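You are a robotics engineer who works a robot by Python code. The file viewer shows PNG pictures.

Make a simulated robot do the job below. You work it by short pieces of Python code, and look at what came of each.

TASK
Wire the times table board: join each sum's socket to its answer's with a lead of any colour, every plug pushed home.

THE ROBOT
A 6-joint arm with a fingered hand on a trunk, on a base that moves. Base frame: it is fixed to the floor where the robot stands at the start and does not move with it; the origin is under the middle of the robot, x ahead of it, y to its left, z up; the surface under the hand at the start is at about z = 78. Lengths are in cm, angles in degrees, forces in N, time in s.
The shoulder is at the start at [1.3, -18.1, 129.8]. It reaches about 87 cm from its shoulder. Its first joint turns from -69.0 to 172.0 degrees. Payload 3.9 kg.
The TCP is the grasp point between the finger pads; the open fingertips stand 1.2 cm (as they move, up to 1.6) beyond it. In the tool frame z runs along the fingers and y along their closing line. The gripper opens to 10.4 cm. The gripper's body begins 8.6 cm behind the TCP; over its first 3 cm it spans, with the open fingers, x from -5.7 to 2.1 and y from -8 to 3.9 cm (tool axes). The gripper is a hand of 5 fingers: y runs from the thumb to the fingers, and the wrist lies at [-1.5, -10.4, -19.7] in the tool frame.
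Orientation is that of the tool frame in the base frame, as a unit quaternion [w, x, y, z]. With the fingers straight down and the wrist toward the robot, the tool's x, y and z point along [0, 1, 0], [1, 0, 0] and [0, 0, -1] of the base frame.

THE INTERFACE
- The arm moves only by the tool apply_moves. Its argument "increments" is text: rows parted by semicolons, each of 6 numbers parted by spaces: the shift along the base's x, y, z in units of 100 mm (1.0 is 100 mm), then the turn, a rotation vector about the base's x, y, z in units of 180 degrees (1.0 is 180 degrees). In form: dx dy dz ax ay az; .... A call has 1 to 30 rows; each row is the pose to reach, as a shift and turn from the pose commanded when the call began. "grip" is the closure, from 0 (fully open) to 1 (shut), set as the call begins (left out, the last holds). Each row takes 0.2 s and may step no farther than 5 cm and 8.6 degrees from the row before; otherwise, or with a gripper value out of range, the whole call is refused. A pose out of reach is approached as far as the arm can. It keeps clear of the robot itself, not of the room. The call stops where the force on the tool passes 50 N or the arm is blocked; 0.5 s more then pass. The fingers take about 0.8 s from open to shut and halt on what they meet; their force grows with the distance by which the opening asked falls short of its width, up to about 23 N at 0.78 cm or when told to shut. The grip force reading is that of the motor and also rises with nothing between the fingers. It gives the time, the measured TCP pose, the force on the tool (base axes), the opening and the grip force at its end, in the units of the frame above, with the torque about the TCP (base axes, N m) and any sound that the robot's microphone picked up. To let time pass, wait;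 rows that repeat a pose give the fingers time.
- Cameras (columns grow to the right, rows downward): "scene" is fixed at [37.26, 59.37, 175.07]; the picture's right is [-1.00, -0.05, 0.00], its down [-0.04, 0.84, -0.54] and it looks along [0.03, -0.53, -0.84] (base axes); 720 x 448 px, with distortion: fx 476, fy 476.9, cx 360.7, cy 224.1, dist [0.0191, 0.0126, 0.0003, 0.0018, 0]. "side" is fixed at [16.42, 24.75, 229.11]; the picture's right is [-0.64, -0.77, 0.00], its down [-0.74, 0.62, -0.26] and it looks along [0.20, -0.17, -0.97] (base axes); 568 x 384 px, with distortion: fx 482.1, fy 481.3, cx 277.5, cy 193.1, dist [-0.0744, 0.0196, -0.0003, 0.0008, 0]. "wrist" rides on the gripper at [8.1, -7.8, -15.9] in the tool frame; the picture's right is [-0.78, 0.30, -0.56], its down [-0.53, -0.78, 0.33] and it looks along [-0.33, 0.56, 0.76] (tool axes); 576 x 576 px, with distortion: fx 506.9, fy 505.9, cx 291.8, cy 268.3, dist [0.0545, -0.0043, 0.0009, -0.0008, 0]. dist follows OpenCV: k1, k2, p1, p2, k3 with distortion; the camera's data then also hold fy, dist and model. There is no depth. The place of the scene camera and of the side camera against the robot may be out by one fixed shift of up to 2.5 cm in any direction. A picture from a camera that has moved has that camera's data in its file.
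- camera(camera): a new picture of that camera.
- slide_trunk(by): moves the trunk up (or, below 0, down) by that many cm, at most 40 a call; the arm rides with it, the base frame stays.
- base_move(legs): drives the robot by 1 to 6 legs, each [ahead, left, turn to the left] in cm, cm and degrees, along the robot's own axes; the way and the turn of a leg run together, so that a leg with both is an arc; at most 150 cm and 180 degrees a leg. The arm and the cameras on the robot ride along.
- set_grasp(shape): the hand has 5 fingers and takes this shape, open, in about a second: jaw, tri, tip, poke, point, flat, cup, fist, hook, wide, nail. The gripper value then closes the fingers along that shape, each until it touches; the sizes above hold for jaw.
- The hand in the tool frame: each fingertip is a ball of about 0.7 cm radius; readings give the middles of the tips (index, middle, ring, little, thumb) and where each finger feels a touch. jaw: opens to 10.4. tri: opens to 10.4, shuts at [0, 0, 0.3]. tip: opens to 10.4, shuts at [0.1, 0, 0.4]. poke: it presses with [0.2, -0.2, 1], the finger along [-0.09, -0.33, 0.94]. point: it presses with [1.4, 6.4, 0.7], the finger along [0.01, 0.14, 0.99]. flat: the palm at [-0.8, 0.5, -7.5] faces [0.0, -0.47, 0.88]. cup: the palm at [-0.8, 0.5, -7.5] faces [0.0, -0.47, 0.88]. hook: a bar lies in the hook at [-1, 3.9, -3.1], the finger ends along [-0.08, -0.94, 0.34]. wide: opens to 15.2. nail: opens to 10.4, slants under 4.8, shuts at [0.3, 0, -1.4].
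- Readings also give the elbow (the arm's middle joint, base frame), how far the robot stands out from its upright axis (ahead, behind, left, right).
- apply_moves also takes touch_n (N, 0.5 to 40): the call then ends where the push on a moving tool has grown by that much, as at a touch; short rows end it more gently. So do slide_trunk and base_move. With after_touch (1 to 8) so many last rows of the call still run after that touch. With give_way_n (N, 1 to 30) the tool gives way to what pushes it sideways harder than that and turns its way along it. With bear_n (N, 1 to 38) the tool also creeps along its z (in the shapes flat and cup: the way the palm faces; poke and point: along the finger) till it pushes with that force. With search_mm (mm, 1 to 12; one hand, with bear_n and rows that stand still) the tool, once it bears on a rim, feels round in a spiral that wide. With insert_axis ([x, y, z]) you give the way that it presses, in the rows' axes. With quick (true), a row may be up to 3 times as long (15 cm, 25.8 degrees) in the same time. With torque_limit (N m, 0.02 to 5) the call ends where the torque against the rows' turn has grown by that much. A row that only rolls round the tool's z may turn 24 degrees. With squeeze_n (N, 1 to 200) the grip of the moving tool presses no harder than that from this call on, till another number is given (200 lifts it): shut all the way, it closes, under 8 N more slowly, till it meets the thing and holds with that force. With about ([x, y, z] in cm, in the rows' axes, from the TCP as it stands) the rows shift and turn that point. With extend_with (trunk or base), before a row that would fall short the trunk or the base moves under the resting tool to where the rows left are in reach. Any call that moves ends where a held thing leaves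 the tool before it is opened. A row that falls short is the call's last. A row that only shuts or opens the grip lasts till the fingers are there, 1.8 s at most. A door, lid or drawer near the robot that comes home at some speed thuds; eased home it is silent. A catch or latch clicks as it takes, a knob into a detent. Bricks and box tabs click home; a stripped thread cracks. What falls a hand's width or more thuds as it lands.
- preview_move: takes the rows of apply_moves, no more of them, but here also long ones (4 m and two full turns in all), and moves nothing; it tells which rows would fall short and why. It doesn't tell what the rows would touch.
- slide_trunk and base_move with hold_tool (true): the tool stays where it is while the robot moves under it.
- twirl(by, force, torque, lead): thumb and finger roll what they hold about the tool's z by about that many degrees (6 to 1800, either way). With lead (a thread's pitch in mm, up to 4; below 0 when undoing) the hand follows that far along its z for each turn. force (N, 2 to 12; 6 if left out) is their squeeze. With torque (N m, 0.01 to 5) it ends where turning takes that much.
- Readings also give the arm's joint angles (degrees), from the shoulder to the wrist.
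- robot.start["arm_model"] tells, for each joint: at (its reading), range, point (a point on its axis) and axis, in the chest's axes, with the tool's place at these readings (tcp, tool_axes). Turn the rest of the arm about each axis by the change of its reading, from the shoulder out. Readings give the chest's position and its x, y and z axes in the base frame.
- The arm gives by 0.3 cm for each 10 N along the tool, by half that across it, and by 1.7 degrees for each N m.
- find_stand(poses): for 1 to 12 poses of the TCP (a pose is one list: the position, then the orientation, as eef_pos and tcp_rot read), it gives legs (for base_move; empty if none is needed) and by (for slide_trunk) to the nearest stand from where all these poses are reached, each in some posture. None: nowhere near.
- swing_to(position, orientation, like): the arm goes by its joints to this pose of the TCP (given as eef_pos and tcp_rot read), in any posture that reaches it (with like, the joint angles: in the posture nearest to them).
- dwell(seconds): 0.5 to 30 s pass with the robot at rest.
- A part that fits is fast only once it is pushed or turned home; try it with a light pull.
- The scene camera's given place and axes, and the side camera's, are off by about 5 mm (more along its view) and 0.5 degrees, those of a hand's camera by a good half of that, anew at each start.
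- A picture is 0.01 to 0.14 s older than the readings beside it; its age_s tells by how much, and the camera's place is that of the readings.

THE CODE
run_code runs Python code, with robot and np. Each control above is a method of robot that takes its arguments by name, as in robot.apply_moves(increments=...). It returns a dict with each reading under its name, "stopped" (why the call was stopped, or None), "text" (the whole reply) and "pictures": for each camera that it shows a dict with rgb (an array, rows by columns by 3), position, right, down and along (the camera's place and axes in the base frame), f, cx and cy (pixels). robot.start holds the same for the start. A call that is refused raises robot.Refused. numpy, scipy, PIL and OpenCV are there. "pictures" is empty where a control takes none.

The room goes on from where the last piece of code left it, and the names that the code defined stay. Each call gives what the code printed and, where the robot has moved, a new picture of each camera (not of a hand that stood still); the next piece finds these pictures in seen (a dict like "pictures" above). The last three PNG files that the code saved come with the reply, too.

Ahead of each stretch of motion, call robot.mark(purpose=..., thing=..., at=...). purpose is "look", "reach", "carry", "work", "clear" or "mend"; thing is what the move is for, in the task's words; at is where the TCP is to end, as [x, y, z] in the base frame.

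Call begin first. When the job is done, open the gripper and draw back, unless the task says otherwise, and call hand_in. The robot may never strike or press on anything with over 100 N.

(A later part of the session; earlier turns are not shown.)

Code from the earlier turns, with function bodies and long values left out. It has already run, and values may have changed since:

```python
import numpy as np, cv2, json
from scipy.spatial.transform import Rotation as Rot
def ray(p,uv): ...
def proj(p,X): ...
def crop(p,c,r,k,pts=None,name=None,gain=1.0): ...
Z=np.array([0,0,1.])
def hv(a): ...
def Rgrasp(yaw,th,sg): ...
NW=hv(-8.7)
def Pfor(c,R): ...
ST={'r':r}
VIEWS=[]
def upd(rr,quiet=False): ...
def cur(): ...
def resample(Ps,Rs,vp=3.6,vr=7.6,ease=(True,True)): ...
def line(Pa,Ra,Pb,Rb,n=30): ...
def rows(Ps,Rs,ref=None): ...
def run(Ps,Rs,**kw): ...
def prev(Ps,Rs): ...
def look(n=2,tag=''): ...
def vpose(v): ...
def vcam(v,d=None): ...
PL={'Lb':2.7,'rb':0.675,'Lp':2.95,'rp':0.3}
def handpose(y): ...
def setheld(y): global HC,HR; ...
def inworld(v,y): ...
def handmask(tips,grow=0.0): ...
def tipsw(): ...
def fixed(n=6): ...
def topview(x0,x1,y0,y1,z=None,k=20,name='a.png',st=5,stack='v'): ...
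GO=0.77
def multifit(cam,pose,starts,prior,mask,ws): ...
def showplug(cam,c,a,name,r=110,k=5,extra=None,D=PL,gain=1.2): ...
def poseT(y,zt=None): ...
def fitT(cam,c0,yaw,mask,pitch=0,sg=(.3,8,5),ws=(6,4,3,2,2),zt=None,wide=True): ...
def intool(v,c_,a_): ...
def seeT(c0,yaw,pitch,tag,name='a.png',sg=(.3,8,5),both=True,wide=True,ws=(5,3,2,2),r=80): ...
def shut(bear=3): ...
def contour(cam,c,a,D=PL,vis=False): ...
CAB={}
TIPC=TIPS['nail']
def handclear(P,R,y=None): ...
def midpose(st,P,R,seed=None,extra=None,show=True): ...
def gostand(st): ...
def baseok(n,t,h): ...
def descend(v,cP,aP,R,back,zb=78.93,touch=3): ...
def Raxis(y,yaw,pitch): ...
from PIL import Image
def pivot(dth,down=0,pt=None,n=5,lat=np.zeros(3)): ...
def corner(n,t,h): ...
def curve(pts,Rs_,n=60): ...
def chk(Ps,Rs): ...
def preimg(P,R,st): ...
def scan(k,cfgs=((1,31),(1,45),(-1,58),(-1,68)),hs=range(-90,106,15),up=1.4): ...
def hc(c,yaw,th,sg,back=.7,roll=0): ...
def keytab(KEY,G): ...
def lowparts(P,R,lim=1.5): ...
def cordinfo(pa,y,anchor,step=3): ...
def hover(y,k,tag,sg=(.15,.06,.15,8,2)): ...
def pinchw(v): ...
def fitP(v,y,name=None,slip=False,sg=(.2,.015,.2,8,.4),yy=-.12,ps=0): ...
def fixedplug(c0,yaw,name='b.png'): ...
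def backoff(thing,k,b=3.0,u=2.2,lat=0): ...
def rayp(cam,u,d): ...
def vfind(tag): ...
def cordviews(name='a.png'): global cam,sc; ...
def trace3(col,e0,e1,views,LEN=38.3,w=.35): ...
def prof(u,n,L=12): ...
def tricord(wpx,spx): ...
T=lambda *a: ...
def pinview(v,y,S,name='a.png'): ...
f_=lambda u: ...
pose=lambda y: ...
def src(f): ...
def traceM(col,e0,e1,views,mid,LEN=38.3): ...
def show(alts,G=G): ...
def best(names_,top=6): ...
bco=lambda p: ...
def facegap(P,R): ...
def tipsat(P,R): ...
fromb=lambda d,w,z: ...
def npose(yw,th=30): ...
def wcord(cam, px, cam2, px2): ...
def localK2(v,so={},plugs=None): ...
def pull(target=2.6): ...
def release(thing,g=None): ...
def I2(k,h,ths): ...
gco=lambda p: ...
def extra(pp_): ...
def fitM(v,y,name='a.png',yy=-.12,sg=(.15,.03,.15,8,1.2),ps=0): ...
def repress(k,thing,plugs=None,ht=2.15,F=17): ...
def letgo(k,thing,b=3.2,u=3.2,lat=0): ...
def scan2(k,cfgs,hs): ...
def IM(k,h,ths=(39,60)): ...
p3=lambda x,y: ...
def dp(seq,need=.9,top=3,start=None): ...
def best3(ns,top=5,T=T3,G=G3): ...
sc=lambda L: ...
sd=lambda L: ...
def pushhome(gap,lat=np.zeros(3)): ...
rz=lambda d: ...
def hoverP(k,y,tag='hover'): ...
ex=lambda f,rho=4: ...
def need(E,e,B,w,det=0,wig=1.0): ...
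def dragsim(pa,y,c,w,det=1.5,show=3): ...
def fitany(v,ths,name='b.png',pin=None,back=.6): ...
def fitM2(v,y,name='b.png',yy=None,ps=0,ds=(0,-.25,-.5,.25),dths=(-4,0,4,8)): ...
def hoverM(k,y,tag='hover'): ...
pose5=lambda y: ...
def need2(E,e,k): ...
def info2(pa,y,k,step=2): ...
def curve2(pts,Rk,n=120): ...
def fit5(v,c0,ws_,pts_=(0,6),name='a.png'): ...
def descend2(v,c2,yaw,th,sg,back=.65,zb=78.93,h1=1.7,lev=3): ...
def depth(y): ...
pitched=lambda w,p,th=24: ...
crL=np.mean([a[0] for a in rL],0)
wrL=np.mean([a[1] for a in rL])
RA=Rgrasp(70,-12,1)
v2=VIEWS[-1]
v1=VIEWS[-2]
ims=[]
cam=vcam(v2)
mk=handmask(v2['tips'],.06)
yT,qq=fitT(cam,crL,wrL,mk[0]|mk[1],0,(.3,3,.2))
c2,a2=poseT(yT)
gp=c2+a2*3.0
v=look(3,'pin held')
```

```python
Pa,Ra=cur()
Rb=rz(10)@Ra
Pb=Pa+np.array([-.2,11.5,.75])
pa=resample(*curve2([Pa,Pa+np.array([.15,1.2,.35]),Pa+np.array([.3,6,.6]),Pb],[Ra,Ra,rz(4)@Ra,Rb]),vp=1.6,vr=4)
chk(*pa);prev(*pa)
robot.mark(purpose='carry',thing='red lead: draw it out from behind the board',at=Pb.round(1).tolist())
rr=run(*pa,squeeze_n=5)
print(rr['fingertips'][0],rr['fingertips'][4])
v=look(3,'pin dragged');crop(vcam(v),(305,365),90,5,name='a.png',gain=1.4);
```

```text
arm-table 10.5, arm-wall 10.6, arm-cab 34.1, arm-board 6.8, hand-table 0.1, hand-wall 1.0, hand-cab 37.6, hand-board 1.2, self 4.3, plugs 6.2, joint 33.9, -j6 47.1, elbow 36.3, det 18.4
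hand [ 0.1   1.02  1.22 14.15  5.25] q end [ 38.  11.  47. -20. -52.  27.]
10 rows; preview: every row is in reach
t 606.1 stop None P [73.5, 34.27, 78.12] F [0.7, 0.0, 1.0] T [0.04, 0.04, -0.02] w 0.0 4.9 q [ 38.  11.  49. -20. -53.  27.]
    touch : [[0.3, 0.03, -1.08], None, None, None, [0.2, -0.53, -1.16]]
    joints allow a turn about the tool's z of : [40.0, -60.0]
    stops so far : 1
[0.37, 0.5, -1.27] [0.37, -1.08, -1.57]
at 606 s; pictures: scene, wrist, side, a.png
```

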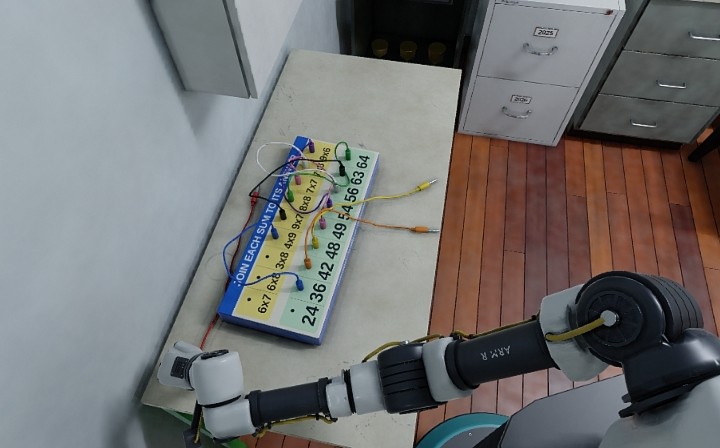

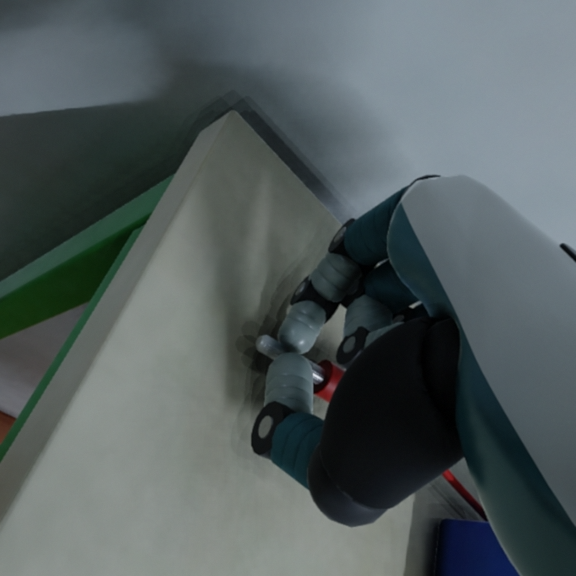

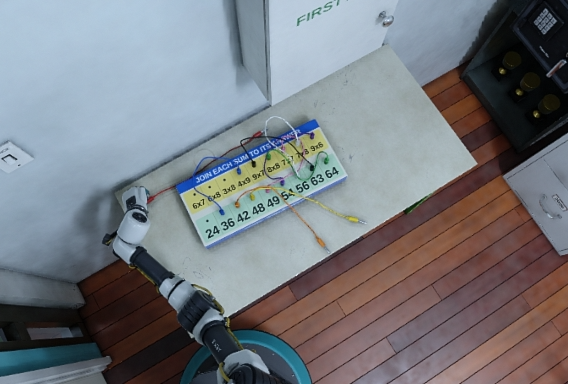

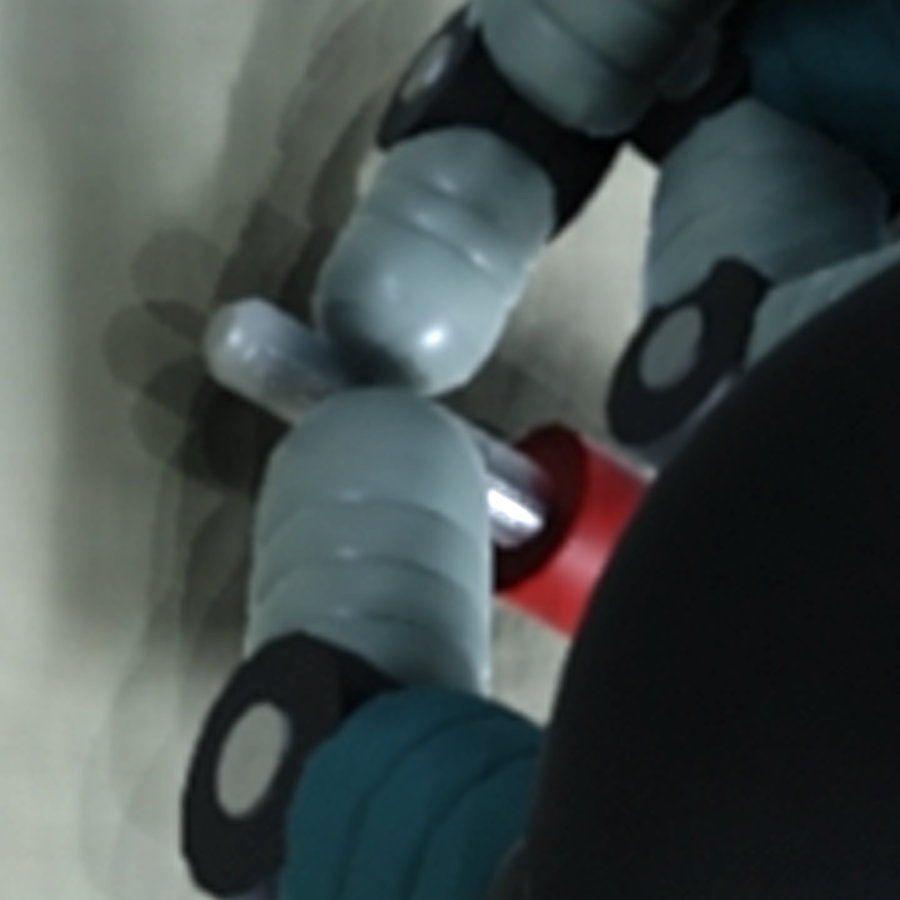

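```python
sc_,sd_=fixed(6);topview(55,85,-25,45,k=18,name='a.png')
cam=vcam(v);mk=handmask(v['tips'],.06);Pv,Rv=vpose(v)
y0=np.array([-2.61,.2,-.4,-15,-9.6]);yy_,qq=multifit(cam,handpose,[y0,y0+[0,0,.3,-5,0]],lambda z:(z-y0)/(.3,.3,.4,6,5),mk[0]|mk[1],(6,4,3,2,2));cL,aL=inworld(v,yy_);print(yy_,qq,cL,aL,np.degrees(np.arctan2(aL[1],aL[0])))
showplug(cam,cL,aL,'b.png',90,5)
wL=np.degrees(np.arctan2(aL[1],aL[0]))
for th in(20,25,30):print(th,hc(cL,wL,th,1).round(1))
B=CAB['blue'];print(B[B[:,0]>64].round(1).tolist())
print('R grasp clearance');
for yR in(23,25,27,29):print(yR,[ (xR,yw,hc(np.array([xR,yR,0]),yw,42,-1)[[1,2]].round(1).tolist()) for xR in(71,74) for yw in(-100,-70,-40)])
```

```text
[ -2.61   0.2   -0.4  -15.    -9.6 ] (0, 9, 0) [73.15 31.75 79.05] [-0.01  1.    0.04] 90.63573169730276
20 [ 0.1  2.7  2.  12.3  3.7]
25 [ 0.1  2.7  1.3 11.7  2.7]
30 [ 0.1  2.6  0.6 11.2  1.7]
[[64.2, 5.3, 89.1], [65.0, 5.9, 88.9], [65.8, 6.5, 88.8], [66.6, 7.2, 88.8], [67.3, 7.9, 88.7], [68.0, 8.6, 88.8], [68.5, 9.3, 88.8], [69.0, 10.1, 88.8], [69.3, 10.9, 88.7], [69.4, 11.7, 88.5], [69.3, 12.6, 88.2], [69.0, 13.5, 87.9], [68.7, 14.4, 87.5], [68.2, 15.3, 87.2], [67.6, 16.1, 87.0], [67.0, 16.8, 86.9], [66.3, 17.4, 87.0], [65.7, 17.9, 87.2], [64.9, 18.3, 87.4], [64.2, 18.6, 87.7]]
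R grasp clearance
23 [(71, -100, [3.6, 0.2]), (71, -70, [5.4, -1.6]), (71, -40, [7.7, -3.2]), (74, -100, [0.7, 1.2]), (74, -70, [2.4, -1.0]), (74, -40, [4.7, -1.9])]
25 [(71, -100, [3.9, 1.7]), (71, -70, [5.7, 0.3]), (71, -40, [8.0, -1.6]), (74, -100, [1.0, 3.1]), (74, -70, [2.7, 1.0]), (74, -40, [5.0, -0.7])]
27 [(71, -100, [4.3, 3.3]), (71, -70, [6.0, 2.3]), (71, -40, [8.3, 0.4]), (74, -100, [1.3, 4.8]), (74, -70, [3.1, 2.9]), (74, -40, [5.3, 1.0])]
29 [(71, -100, [4.6, 5.1]), (71, -70, [6.3, 4.2]), (71, -40, [8.6, 2.3]), (74, -100, [1.6, 6.5]), (74, -70, [3.4, 4.9]), (74, -40, [5.6, 3.0])]
at 606 s; pictures: a.png, b.png
```

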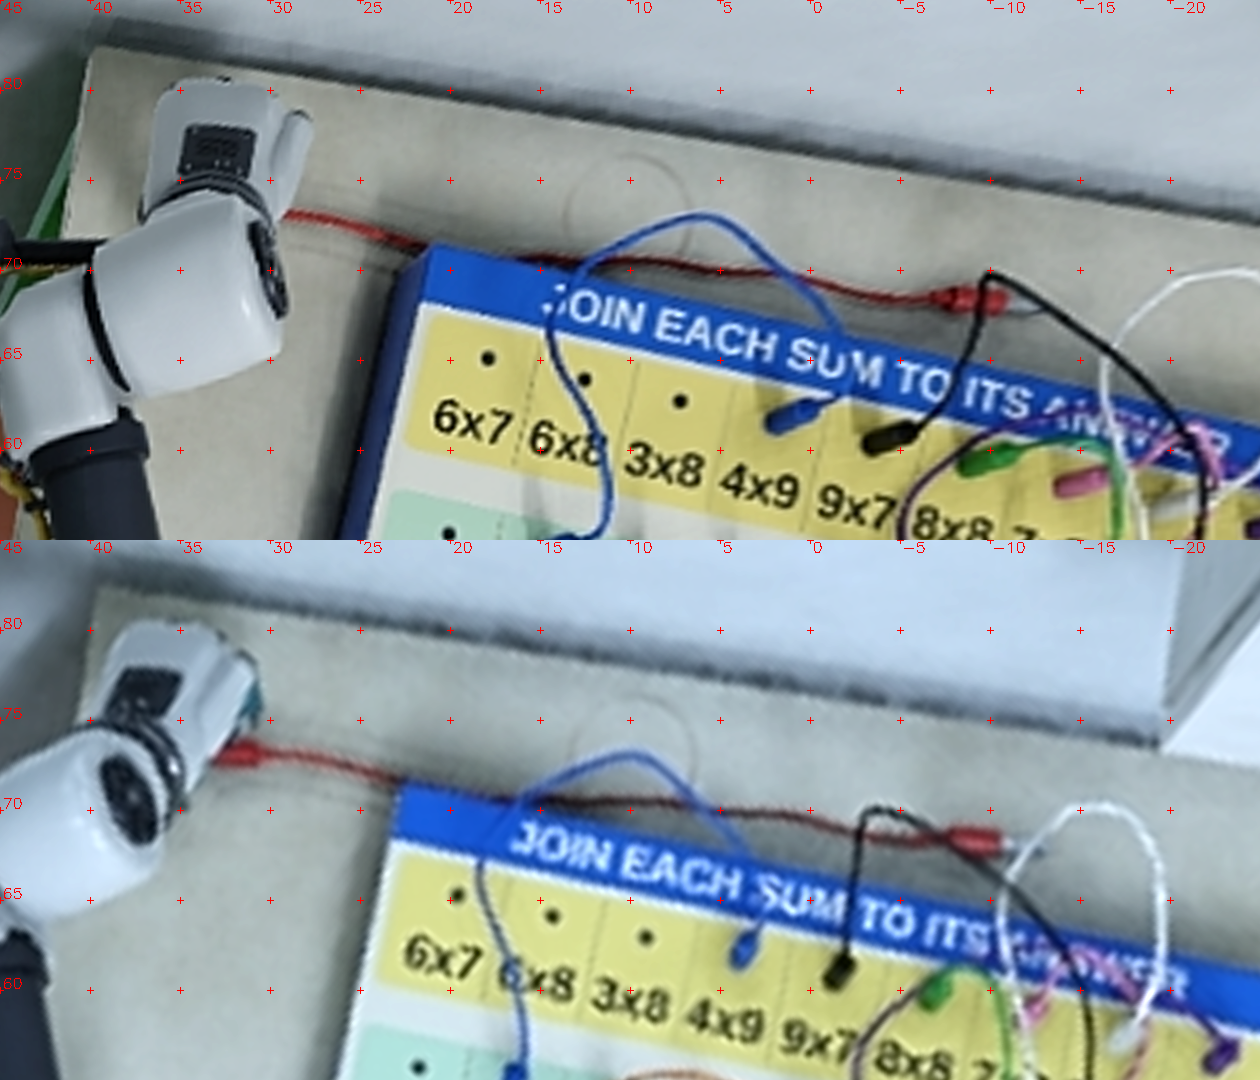

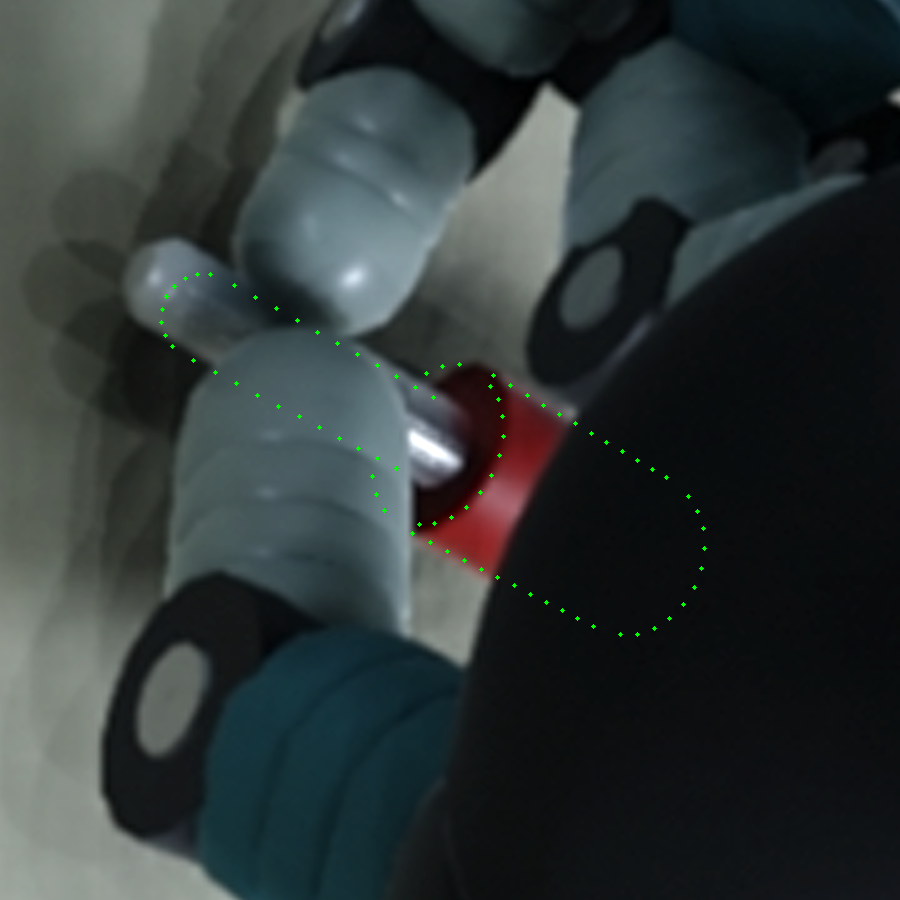

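```python
cL=np.array([73.2,31.95,78.78]);wL=89.
R1=Rgrasp(wL,24,1);P1=Pfor(np.r_[cL[:2],78.93]-hv(wL)*.65+Z*2.2,R1)
Pa,Ra=cur();tp=Pa+Ra@TIPC
Rm=Rot.from_rotvec(Rot.from_matrix(R1@Ra.T).as_rotvec()*.25).as_matrix()@Ra
pa=resample(*curve2([Pa-Z*.35,Pfor(tp+Z*1.1-hv(90)*.3,Rm),P1],[Ra,Rm,R1]),vp=1.6,vr=7)
chk(*pa);prev(*pa)
robot.mark(purpose='reach',thing='red lead: take the left plug by its body',at=P1.round(1).tolist())
rr=upd(robot.apply_moves(increments=rows([Pa-Z*.35],[Ra]),grip=GO))
rr=run(*pa)
c2,a2,yT=seeT(cL,wL,0,'red L body',sg=(.4,8,1))
print(hc(c2,yT[2],24,1))
```

```text
arm-table 11.7, arm-wall 11.1, arm-cab 28.2, arm-board 6.6, hand-table 0.8, hand-wall 2.7, hand-cab 35.8, hand-board 3.2, self 4.3, plugs 2.8, joint 34.7, -j6 52.1, elbow 49.7, det 21.8
hand [ 0.77  2.7   3.2  12.65  3.98] q end [ 35.  29.  53.  46. -52.   3.]
8 rows; preview: every row is in reach
t 606.7 stop None P [73.62, 34.17, 77.85] F [-0.7, 0.2, 0.2] T [-0.01, 0.02, -0.01] w 0.64 0.1 q [ 38.  11.  48. -20. -52.  28.]
    joints allow a turn about the tool's z of : [40.0, -60.0]
    stops so far : 1
t 609.0 stop None P [73.23, 31.71, 79.55] F [0.1, 0.4, -0.1] T [0.0, 0.0, -0.01] w 2.4 0.1 q [ 34.  28.  55.  44. -52.   5.]
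    joints allow a turn about the tool's z of : [70.0, -20.0]
    stops so far : 1
red L body plug [72.93 31.81 78.79] yaw 83.1 pitch -0.5 (65, 0.38, 45.4) in tool [-0.25 -0.09  0.93 23.27  5.54]
[ 0.13  3.07  0.83 11.36  3.17]
at 609 s; pictures: scene, wrist, side, a.png
```

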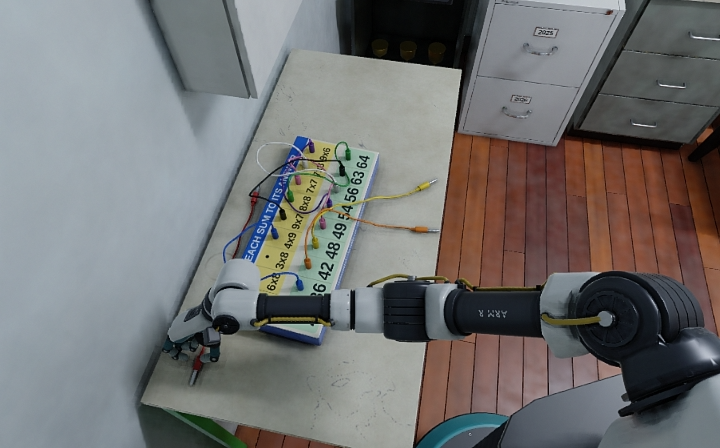

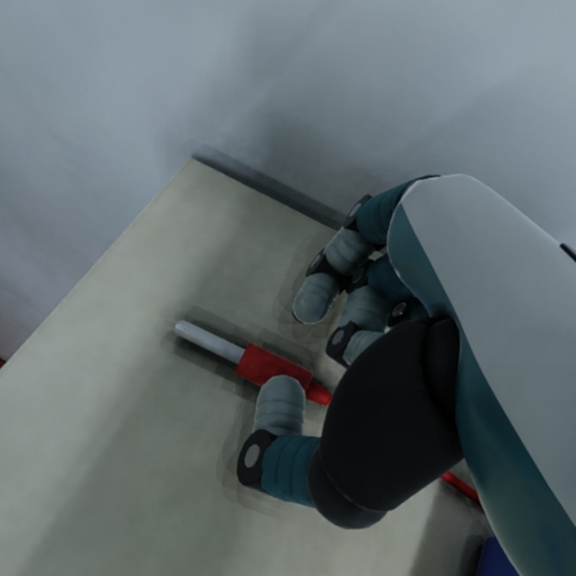

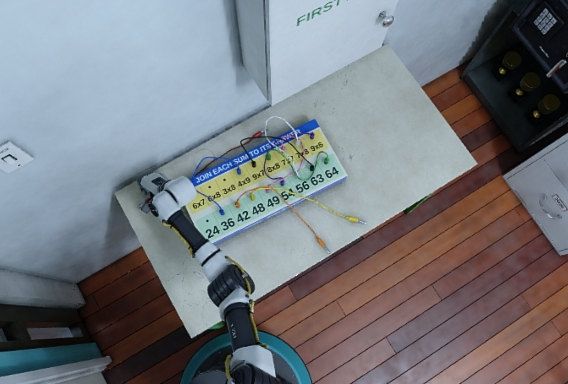

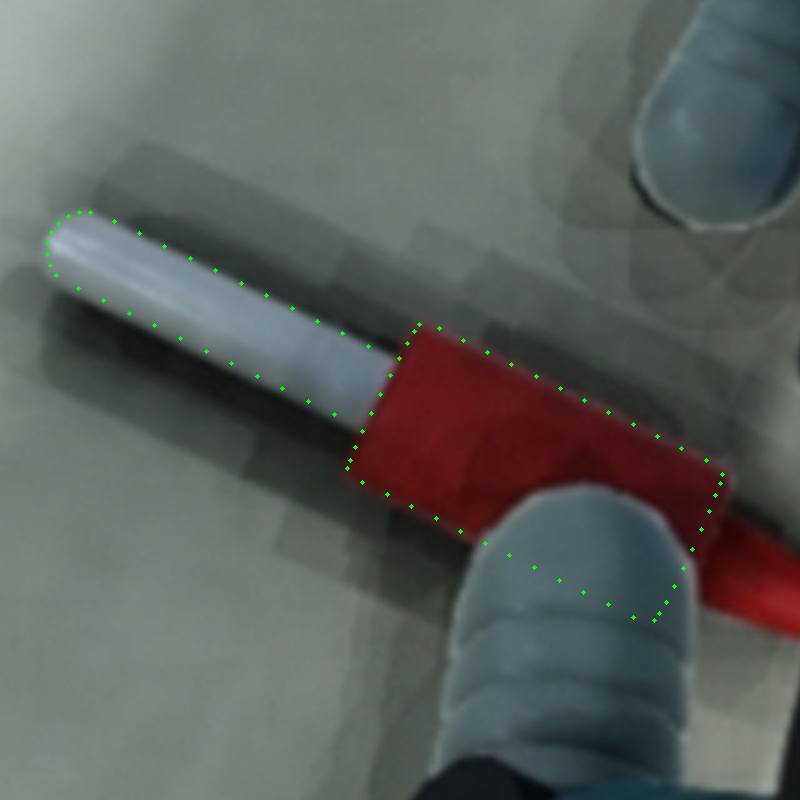

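```python
v=VIEWS[-1]
R=Rgrasp(84.5,23,1);P=Pfor(np.r_[c2[:2],78.93]-hv(84)*.6,R);chk(*resample(*line(*cur(),P,R)))
robot.mark(purpose='reach',thing='red lead (left plug)',at=P.round(1).tolist())
rr=descend2(v,c2,84.5,23,1,back=.6)
if not rr['stopped'] or tipsw()[[0,4],2].max()<79.15:
    rr=shut(4)
    v=look(3,'red L held');y0=intool(v,c2,a2);t_=rr['touch'];y=fitP(v,y0,'a.png',yy=(t_[0][1]+t_[4][1])/2);depth(y);setheld(y)
```

```text
arm-table 9.6, arm-wall 11.7, arm-cab 29.2, arm-board 4.6, hand-table 0.1, hand-wall 2.9, hand-cab 36.7, hand-board 1.1, self 7.9, plugs 1.1, joint 49.7, -j6 47.7, elbow 52.1, det 21.1
hand [ 0.13  2.93  1.1  11.6   3.38] q end [ 34.  27.  52.  41. -48.   8.]
clear [ 0.1  3.2  1.  11.1  3.2] y axis z 0.052
t 611.0 stop None P [73.32, 31.76, 77.49] F [-0.2, 0.7, 1.5] T [0.01, 0.03, 0.03] w 2.41 0.1 q [ 31.  27.  55.  40. -45.   8.]
    touch : [None, None, None, None, [-0.16, -2.19, -0.82]]
    joints allow a turn about the tool's z of : [70.0, -20.0]
    stops so far : 1
[73.08 31.57 77.55] [[75.17, 31.34, 78.97], [71.22, 31.62, 78.83]]
t 613.2 stop None P [73.41, 31.59, 77.5] F [-1.3, -0.9, 3.9] T [-0.01, 0.02, 0.01] w 0.88 5.4 q [ 32.  27.  55.  40. -45.   8.]
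    mean force : [-1.4, -0.47, 4.24]
    touch : [[0.28, 0.58, -1.26], None, None, None, [0.16, -0.99, -1.25]]
    joints allow a turn about the tool's z of : [70.0, -20.0]
    stops so far : 1
[0.37, 1.04, -1.36] [0.35, -1.37, -1.63] [[74.35634079195877, 31.311650180863666, 78.94743237619642], [71.93599603060277, 31.40859246454752, 79.06547232625884]]
in hand [ 0.86 -0.2  -1.46 21.42  0.43] (70, 0.52, 41.7) tip [ 4.91 -0.17  0.13]
axis beyond tips -0.15, centre ahead 0.48
at 613 s; pictures: scene, wrist, side, a.png
```

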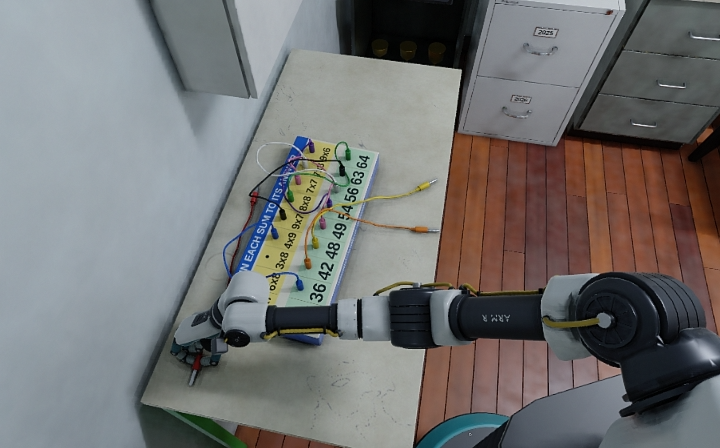

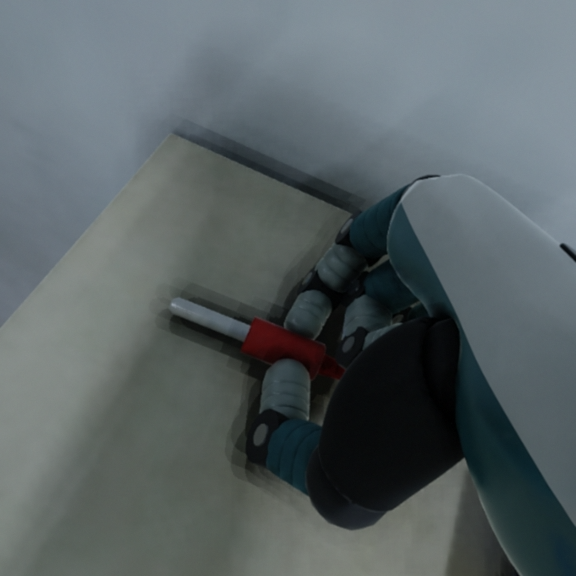

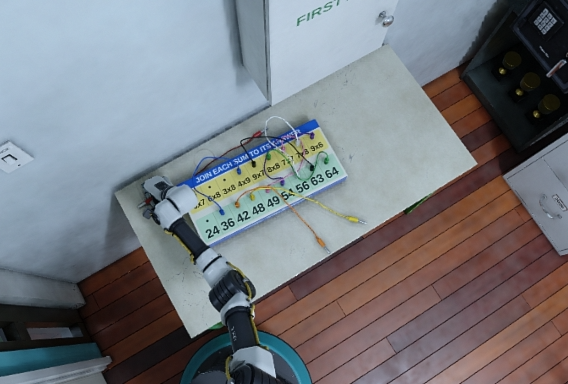

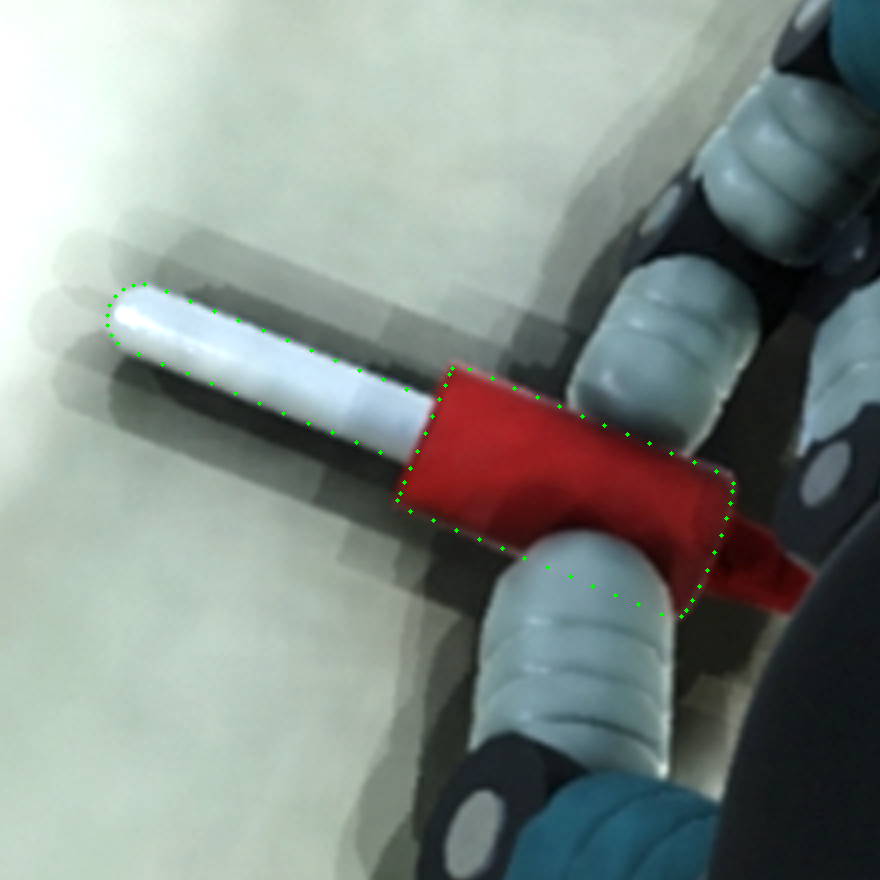

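```python
Pa,Ra=cur();tp=Pa+Ra@TIPC;w0=85.
def Rp(w,phi,R0=Ra,w0=85.):return rz(w-w0)@Rot.from_rotvec(hv(w0+90)*np.radians(-phi)).as_matrix()@R0
WP_=[(tp,85,0),(tp+[.3,.8,3.2],85,0),((74.4,35,91),84,14),((75.1,36.5,101),82,33),((75,37.2,109),82,44)]
Rk=[Rp(w,f) for _,w,f in WP_];pts=[Pfor(np.array(p,float),R) for (p,_,_),R in zip(WP_,Rk)]
pa=resample(*curve2(pts,Rk),vp=1.9,vr=5);chk(*pa);prev(*pa)
for p,R,q in list(zip(*pa,ST['qs']))[::2]:print(p.round(1),handclear(p,R).round(1),q.round())
```

```text
arm-table 9.7, arm-wall 11.6, arm-cab 25.0, arm-board 4.7, hand-table 0.6, hand-wall 1.8, hand-cab 33.0, hand-board 1.6, self 7.8, plugs 1.1, joint 49.9, -j6 45.4, elbow 53.9, det 21.0
hand [ 0.62  1.78  1.65 11.68  3.56] q end [ 34.  42.  84.  73. -51.  43.]
20 rows; preview: every row is in reach
[73.5 31.7 78.1] [ 0.6  2.8  1.6 11.7  3.6] [ 33.  27.  54.  41. -45.   7.]
[73.7 32.5 81.1] [ 3.6  2.6  4.5 13.3  5.5] [ 32.  27.  60.  38. -50.  12.]
[74.1 33.7 84.4] [ 6.9  2.5  6.6 15.2  7.8] [ 32.  28.  66.  40. -53.  17.]
[74.5 35.1 87.8] [10.2  2.3  9.  16.6  9.4] [ 32.  30.  69.  46. -55.  20.]
[74.8 36.  91.3] [13.2  2.1 11.5 18.1 11.2] [ 32.  32.  73.  52. -55.  24.]
[75.1 36.7 94.8] [16.   1.9 14.1 19.6 12.9] [ 32.  35.  75.  57. -54.  29.]
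[75.4 37.3 98.3] [18.8  1.8 16.7 21.1 14.7] [ 32.  37.  78.  63. -53.  33.]
[ 75.4  37.8 101.9] [21.8  1.8 19.4 22.9 16.7] [ 32.  39.  80.  67. -52.  37.]
[ 75.4  38.2 105.5] [24.8  1.9 22.1 24.8 18.8] [ 33.  41.  82.  71. -51.  40.]
[ 75.4  38.4 107.8] [26.9  2.  23.8 26.2 20.3] [ 33.  42.  84.  73. -51.  43.]
at 613 s; pictures: scene, wrist, side
```

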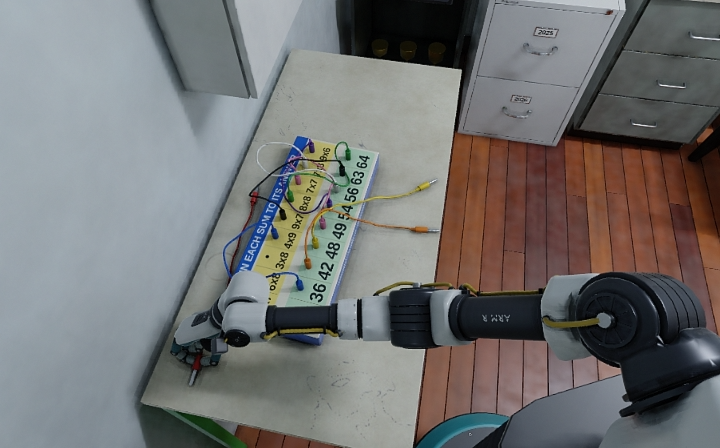

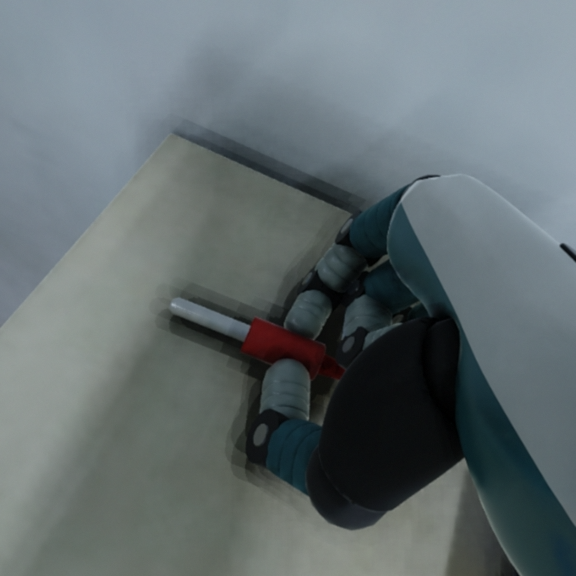

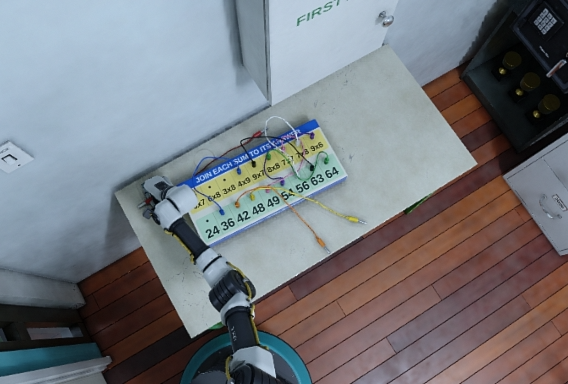

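```python
cam=ST['side'];d=ray(cam,np.array([12.,157.]));o_=np.array(cam['position']);sw=o_+d*((76.5-o_@NW)/(d@NW));print('switch',sw)
assert np.linalg.norm(sw-pa[0][-1])>20
robot.mark(purpose='carry',thing='red lead: draw it out from behind the board',at=pa[0][-1].round(1).tolist())
rr=run(*pa,squeeze_n=5)
v=look(3,'red lifted');t_=rr['touch'];y=fitP(v,y,'b.png',yy=(t_[0][1]+t_[4][1])/2);depth(y)
sc_,sd_=fixed(5)
ims=[crop(c_,proj(c_,np.array([70,22,88.])),90,5,gain=1.2)[0] for c_ in(sc_,sd_)];Image.fromarray(np.hstack(ims)).save('a.png')
```

```text
switch [ 84.82  48.58 125.31]
t 617.7 stop None P [75.31, 38.36, 108.03] F [0.9, -0.4, -0.7] T [-0.02, -0.01, -0.04] w 0.84 3.2 q [ 33.  42.  85.  72. -50.  45.]
    touch : [[0.38, 0.59, -1.35], None, None, None, [0.18, -0.78, -1.36]]
    joints allow a turn about the tool's z of : [100.0, -60.0]
    stops so far : 1
in hand [ 0.76 -0.1  -1.18 16.98  0.05] (45, 0.73, 22.4) tip [ 4.92 -0.09  0.09]
axis beyond tips 0.13, centre ahead 0.47
at 618 s; pictures: scene, wrist, side, b.png, a.png
```

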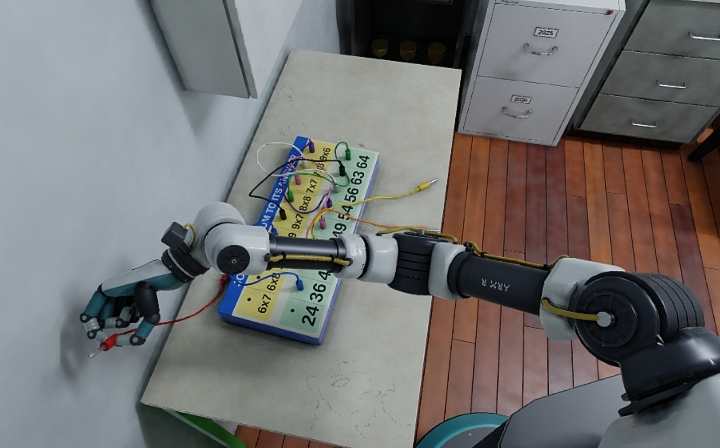

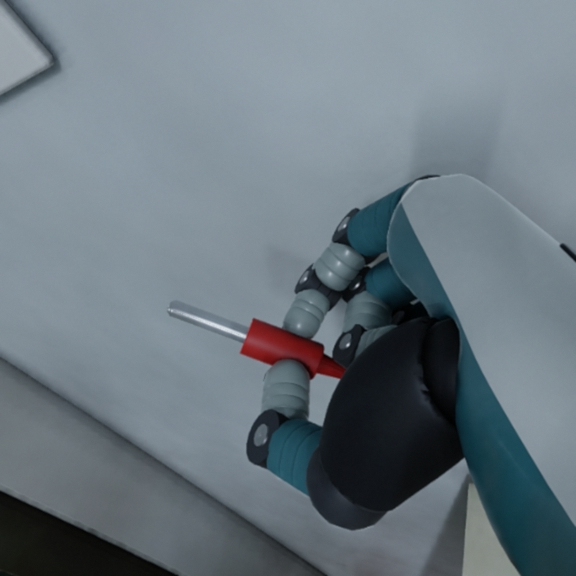

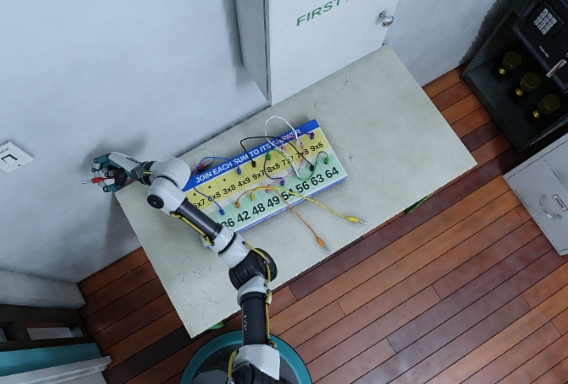

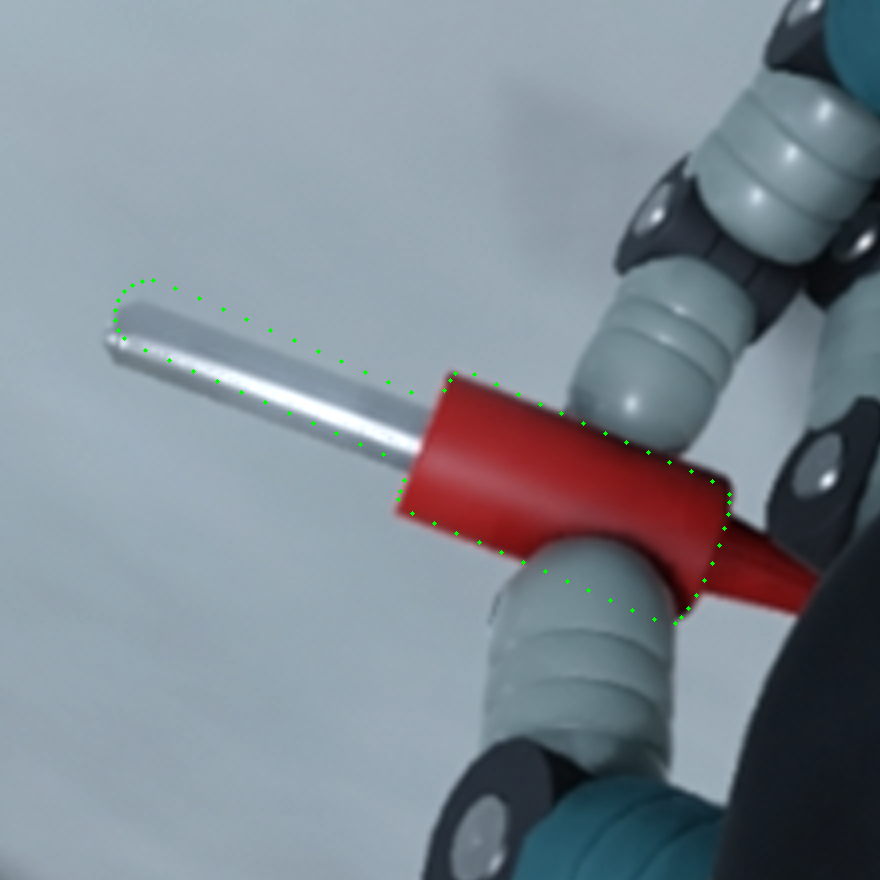

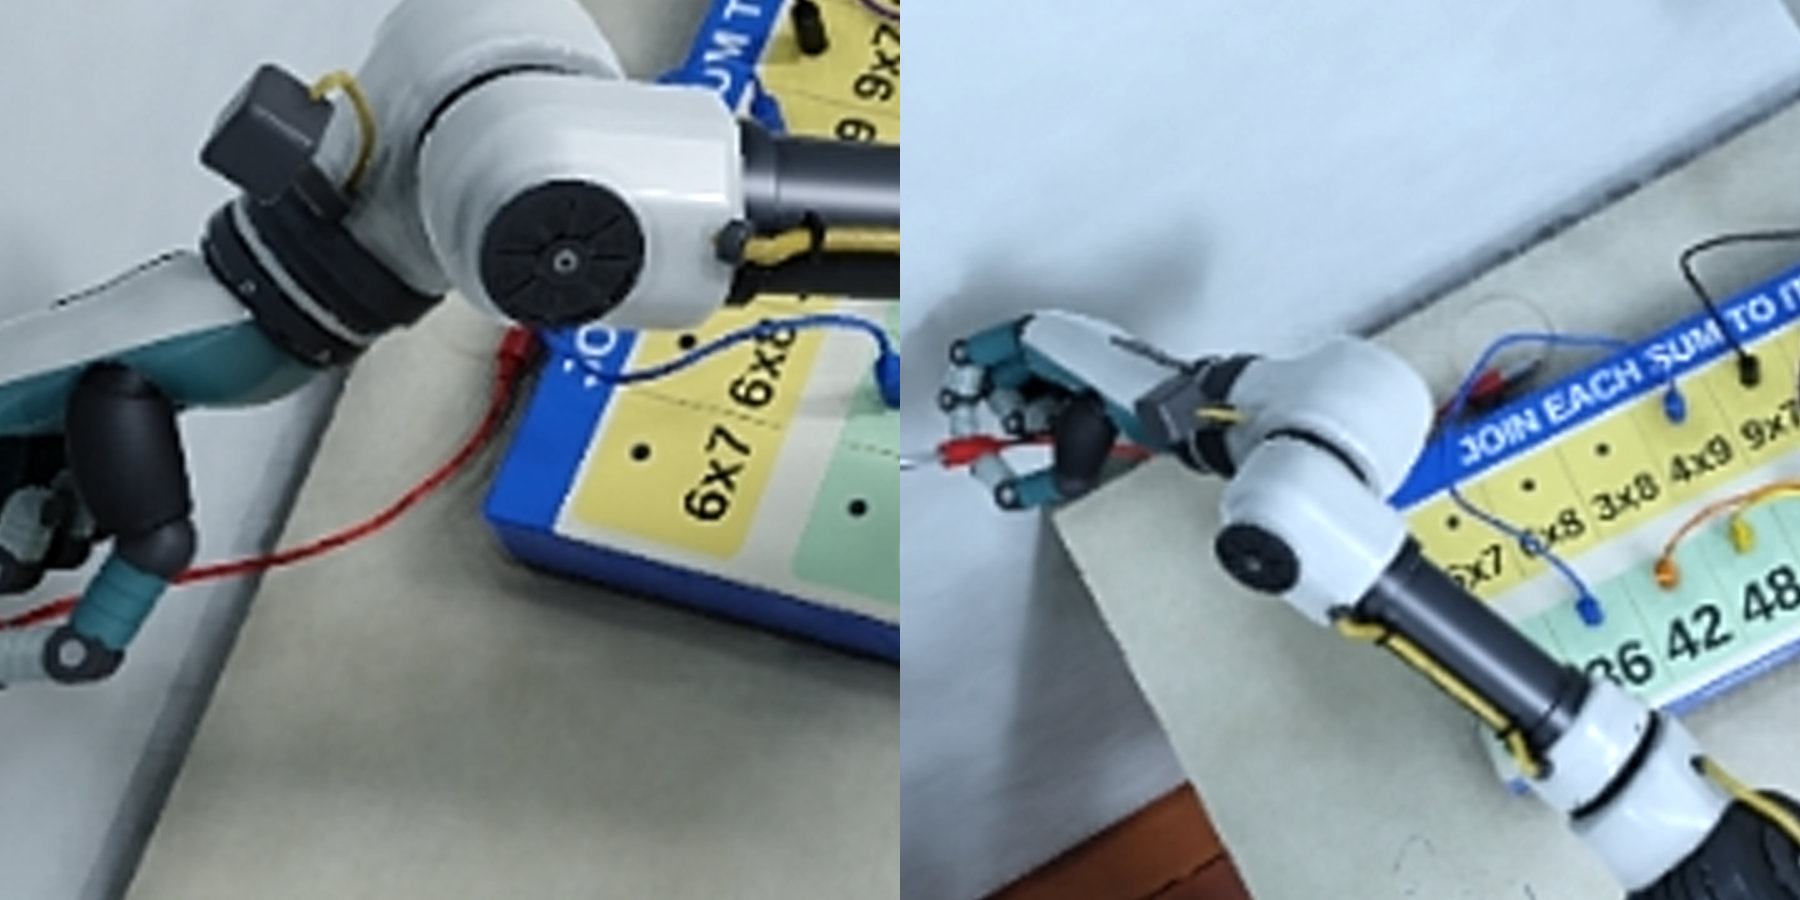

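```python
y=np.array([.84,-.12,-1.46,21.4,0.]);setheld(y)
Pa,Ra2=cur();tp=Pa+Ra2@TIPC
WP_=[(tp,82,44),((74.4,37.6,115),83,52),((73.3,37.8,120.3),85,58)]
Rk=[Ra2]+[Rp(w,f) for _,w,f in WP_[1:]];pts=[Pfor(np.array(p,float),R) for (p,_,_),R in zip(WP_,Rk)]
pa=resample(*curve2(pts,Rk),vp=1.1,vr=4);chk(*pa)
if 'every row' in prev(*pa):
    robot.mark(purpose='carry',thing='red lead: draw it out from behind the board',at=pa[0][-1].round(1).tolist())
    rr=run(*pa,squeeze_n=5)
    sc_,sd_=fixed(5)
    ims=[crop(c_,proj(c_,np.array([70,26,88.])),90,5,gain=1.2)[0] for c_ in(sc_,sd_)];Image.fromarray(np.hstack(ims)).save('a.png')
```

```text
arm-table 21.2, arm-wall 11.9, arm-cab 24.5, arm-board 20.0, hand-table 27.3, hand-wall 2.0, hand-cab 32.7, hand-board 24.2, self 11.4, plugs 18.7, joint 54.1, -j6 48.5, elbow 84.5, det 17.5
hand [27.32  2.03 24.2  26.35 20.55] q end [ 37.  48.  90.  85. -49.  54.]
14 rows; preview: every row is in reach
t 621.0 stop None P [73.54, 39.14, 119.79] F [0.7, -0.5, 0.6] T [0.03, 0.01, -0.03] w 0.84 3.1 q [ 37.  48.  91.  84. -49.  55.]
    touch : [[0.44, 0.6, -1.35], None, None, None, [0.26, -0.83, -1.38]]
    joints allow a turn about the tool's z of : [90.0, -70.0]
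    stops so far : 1
at 621 s; pictures: scene, wrist, side, a.png
```

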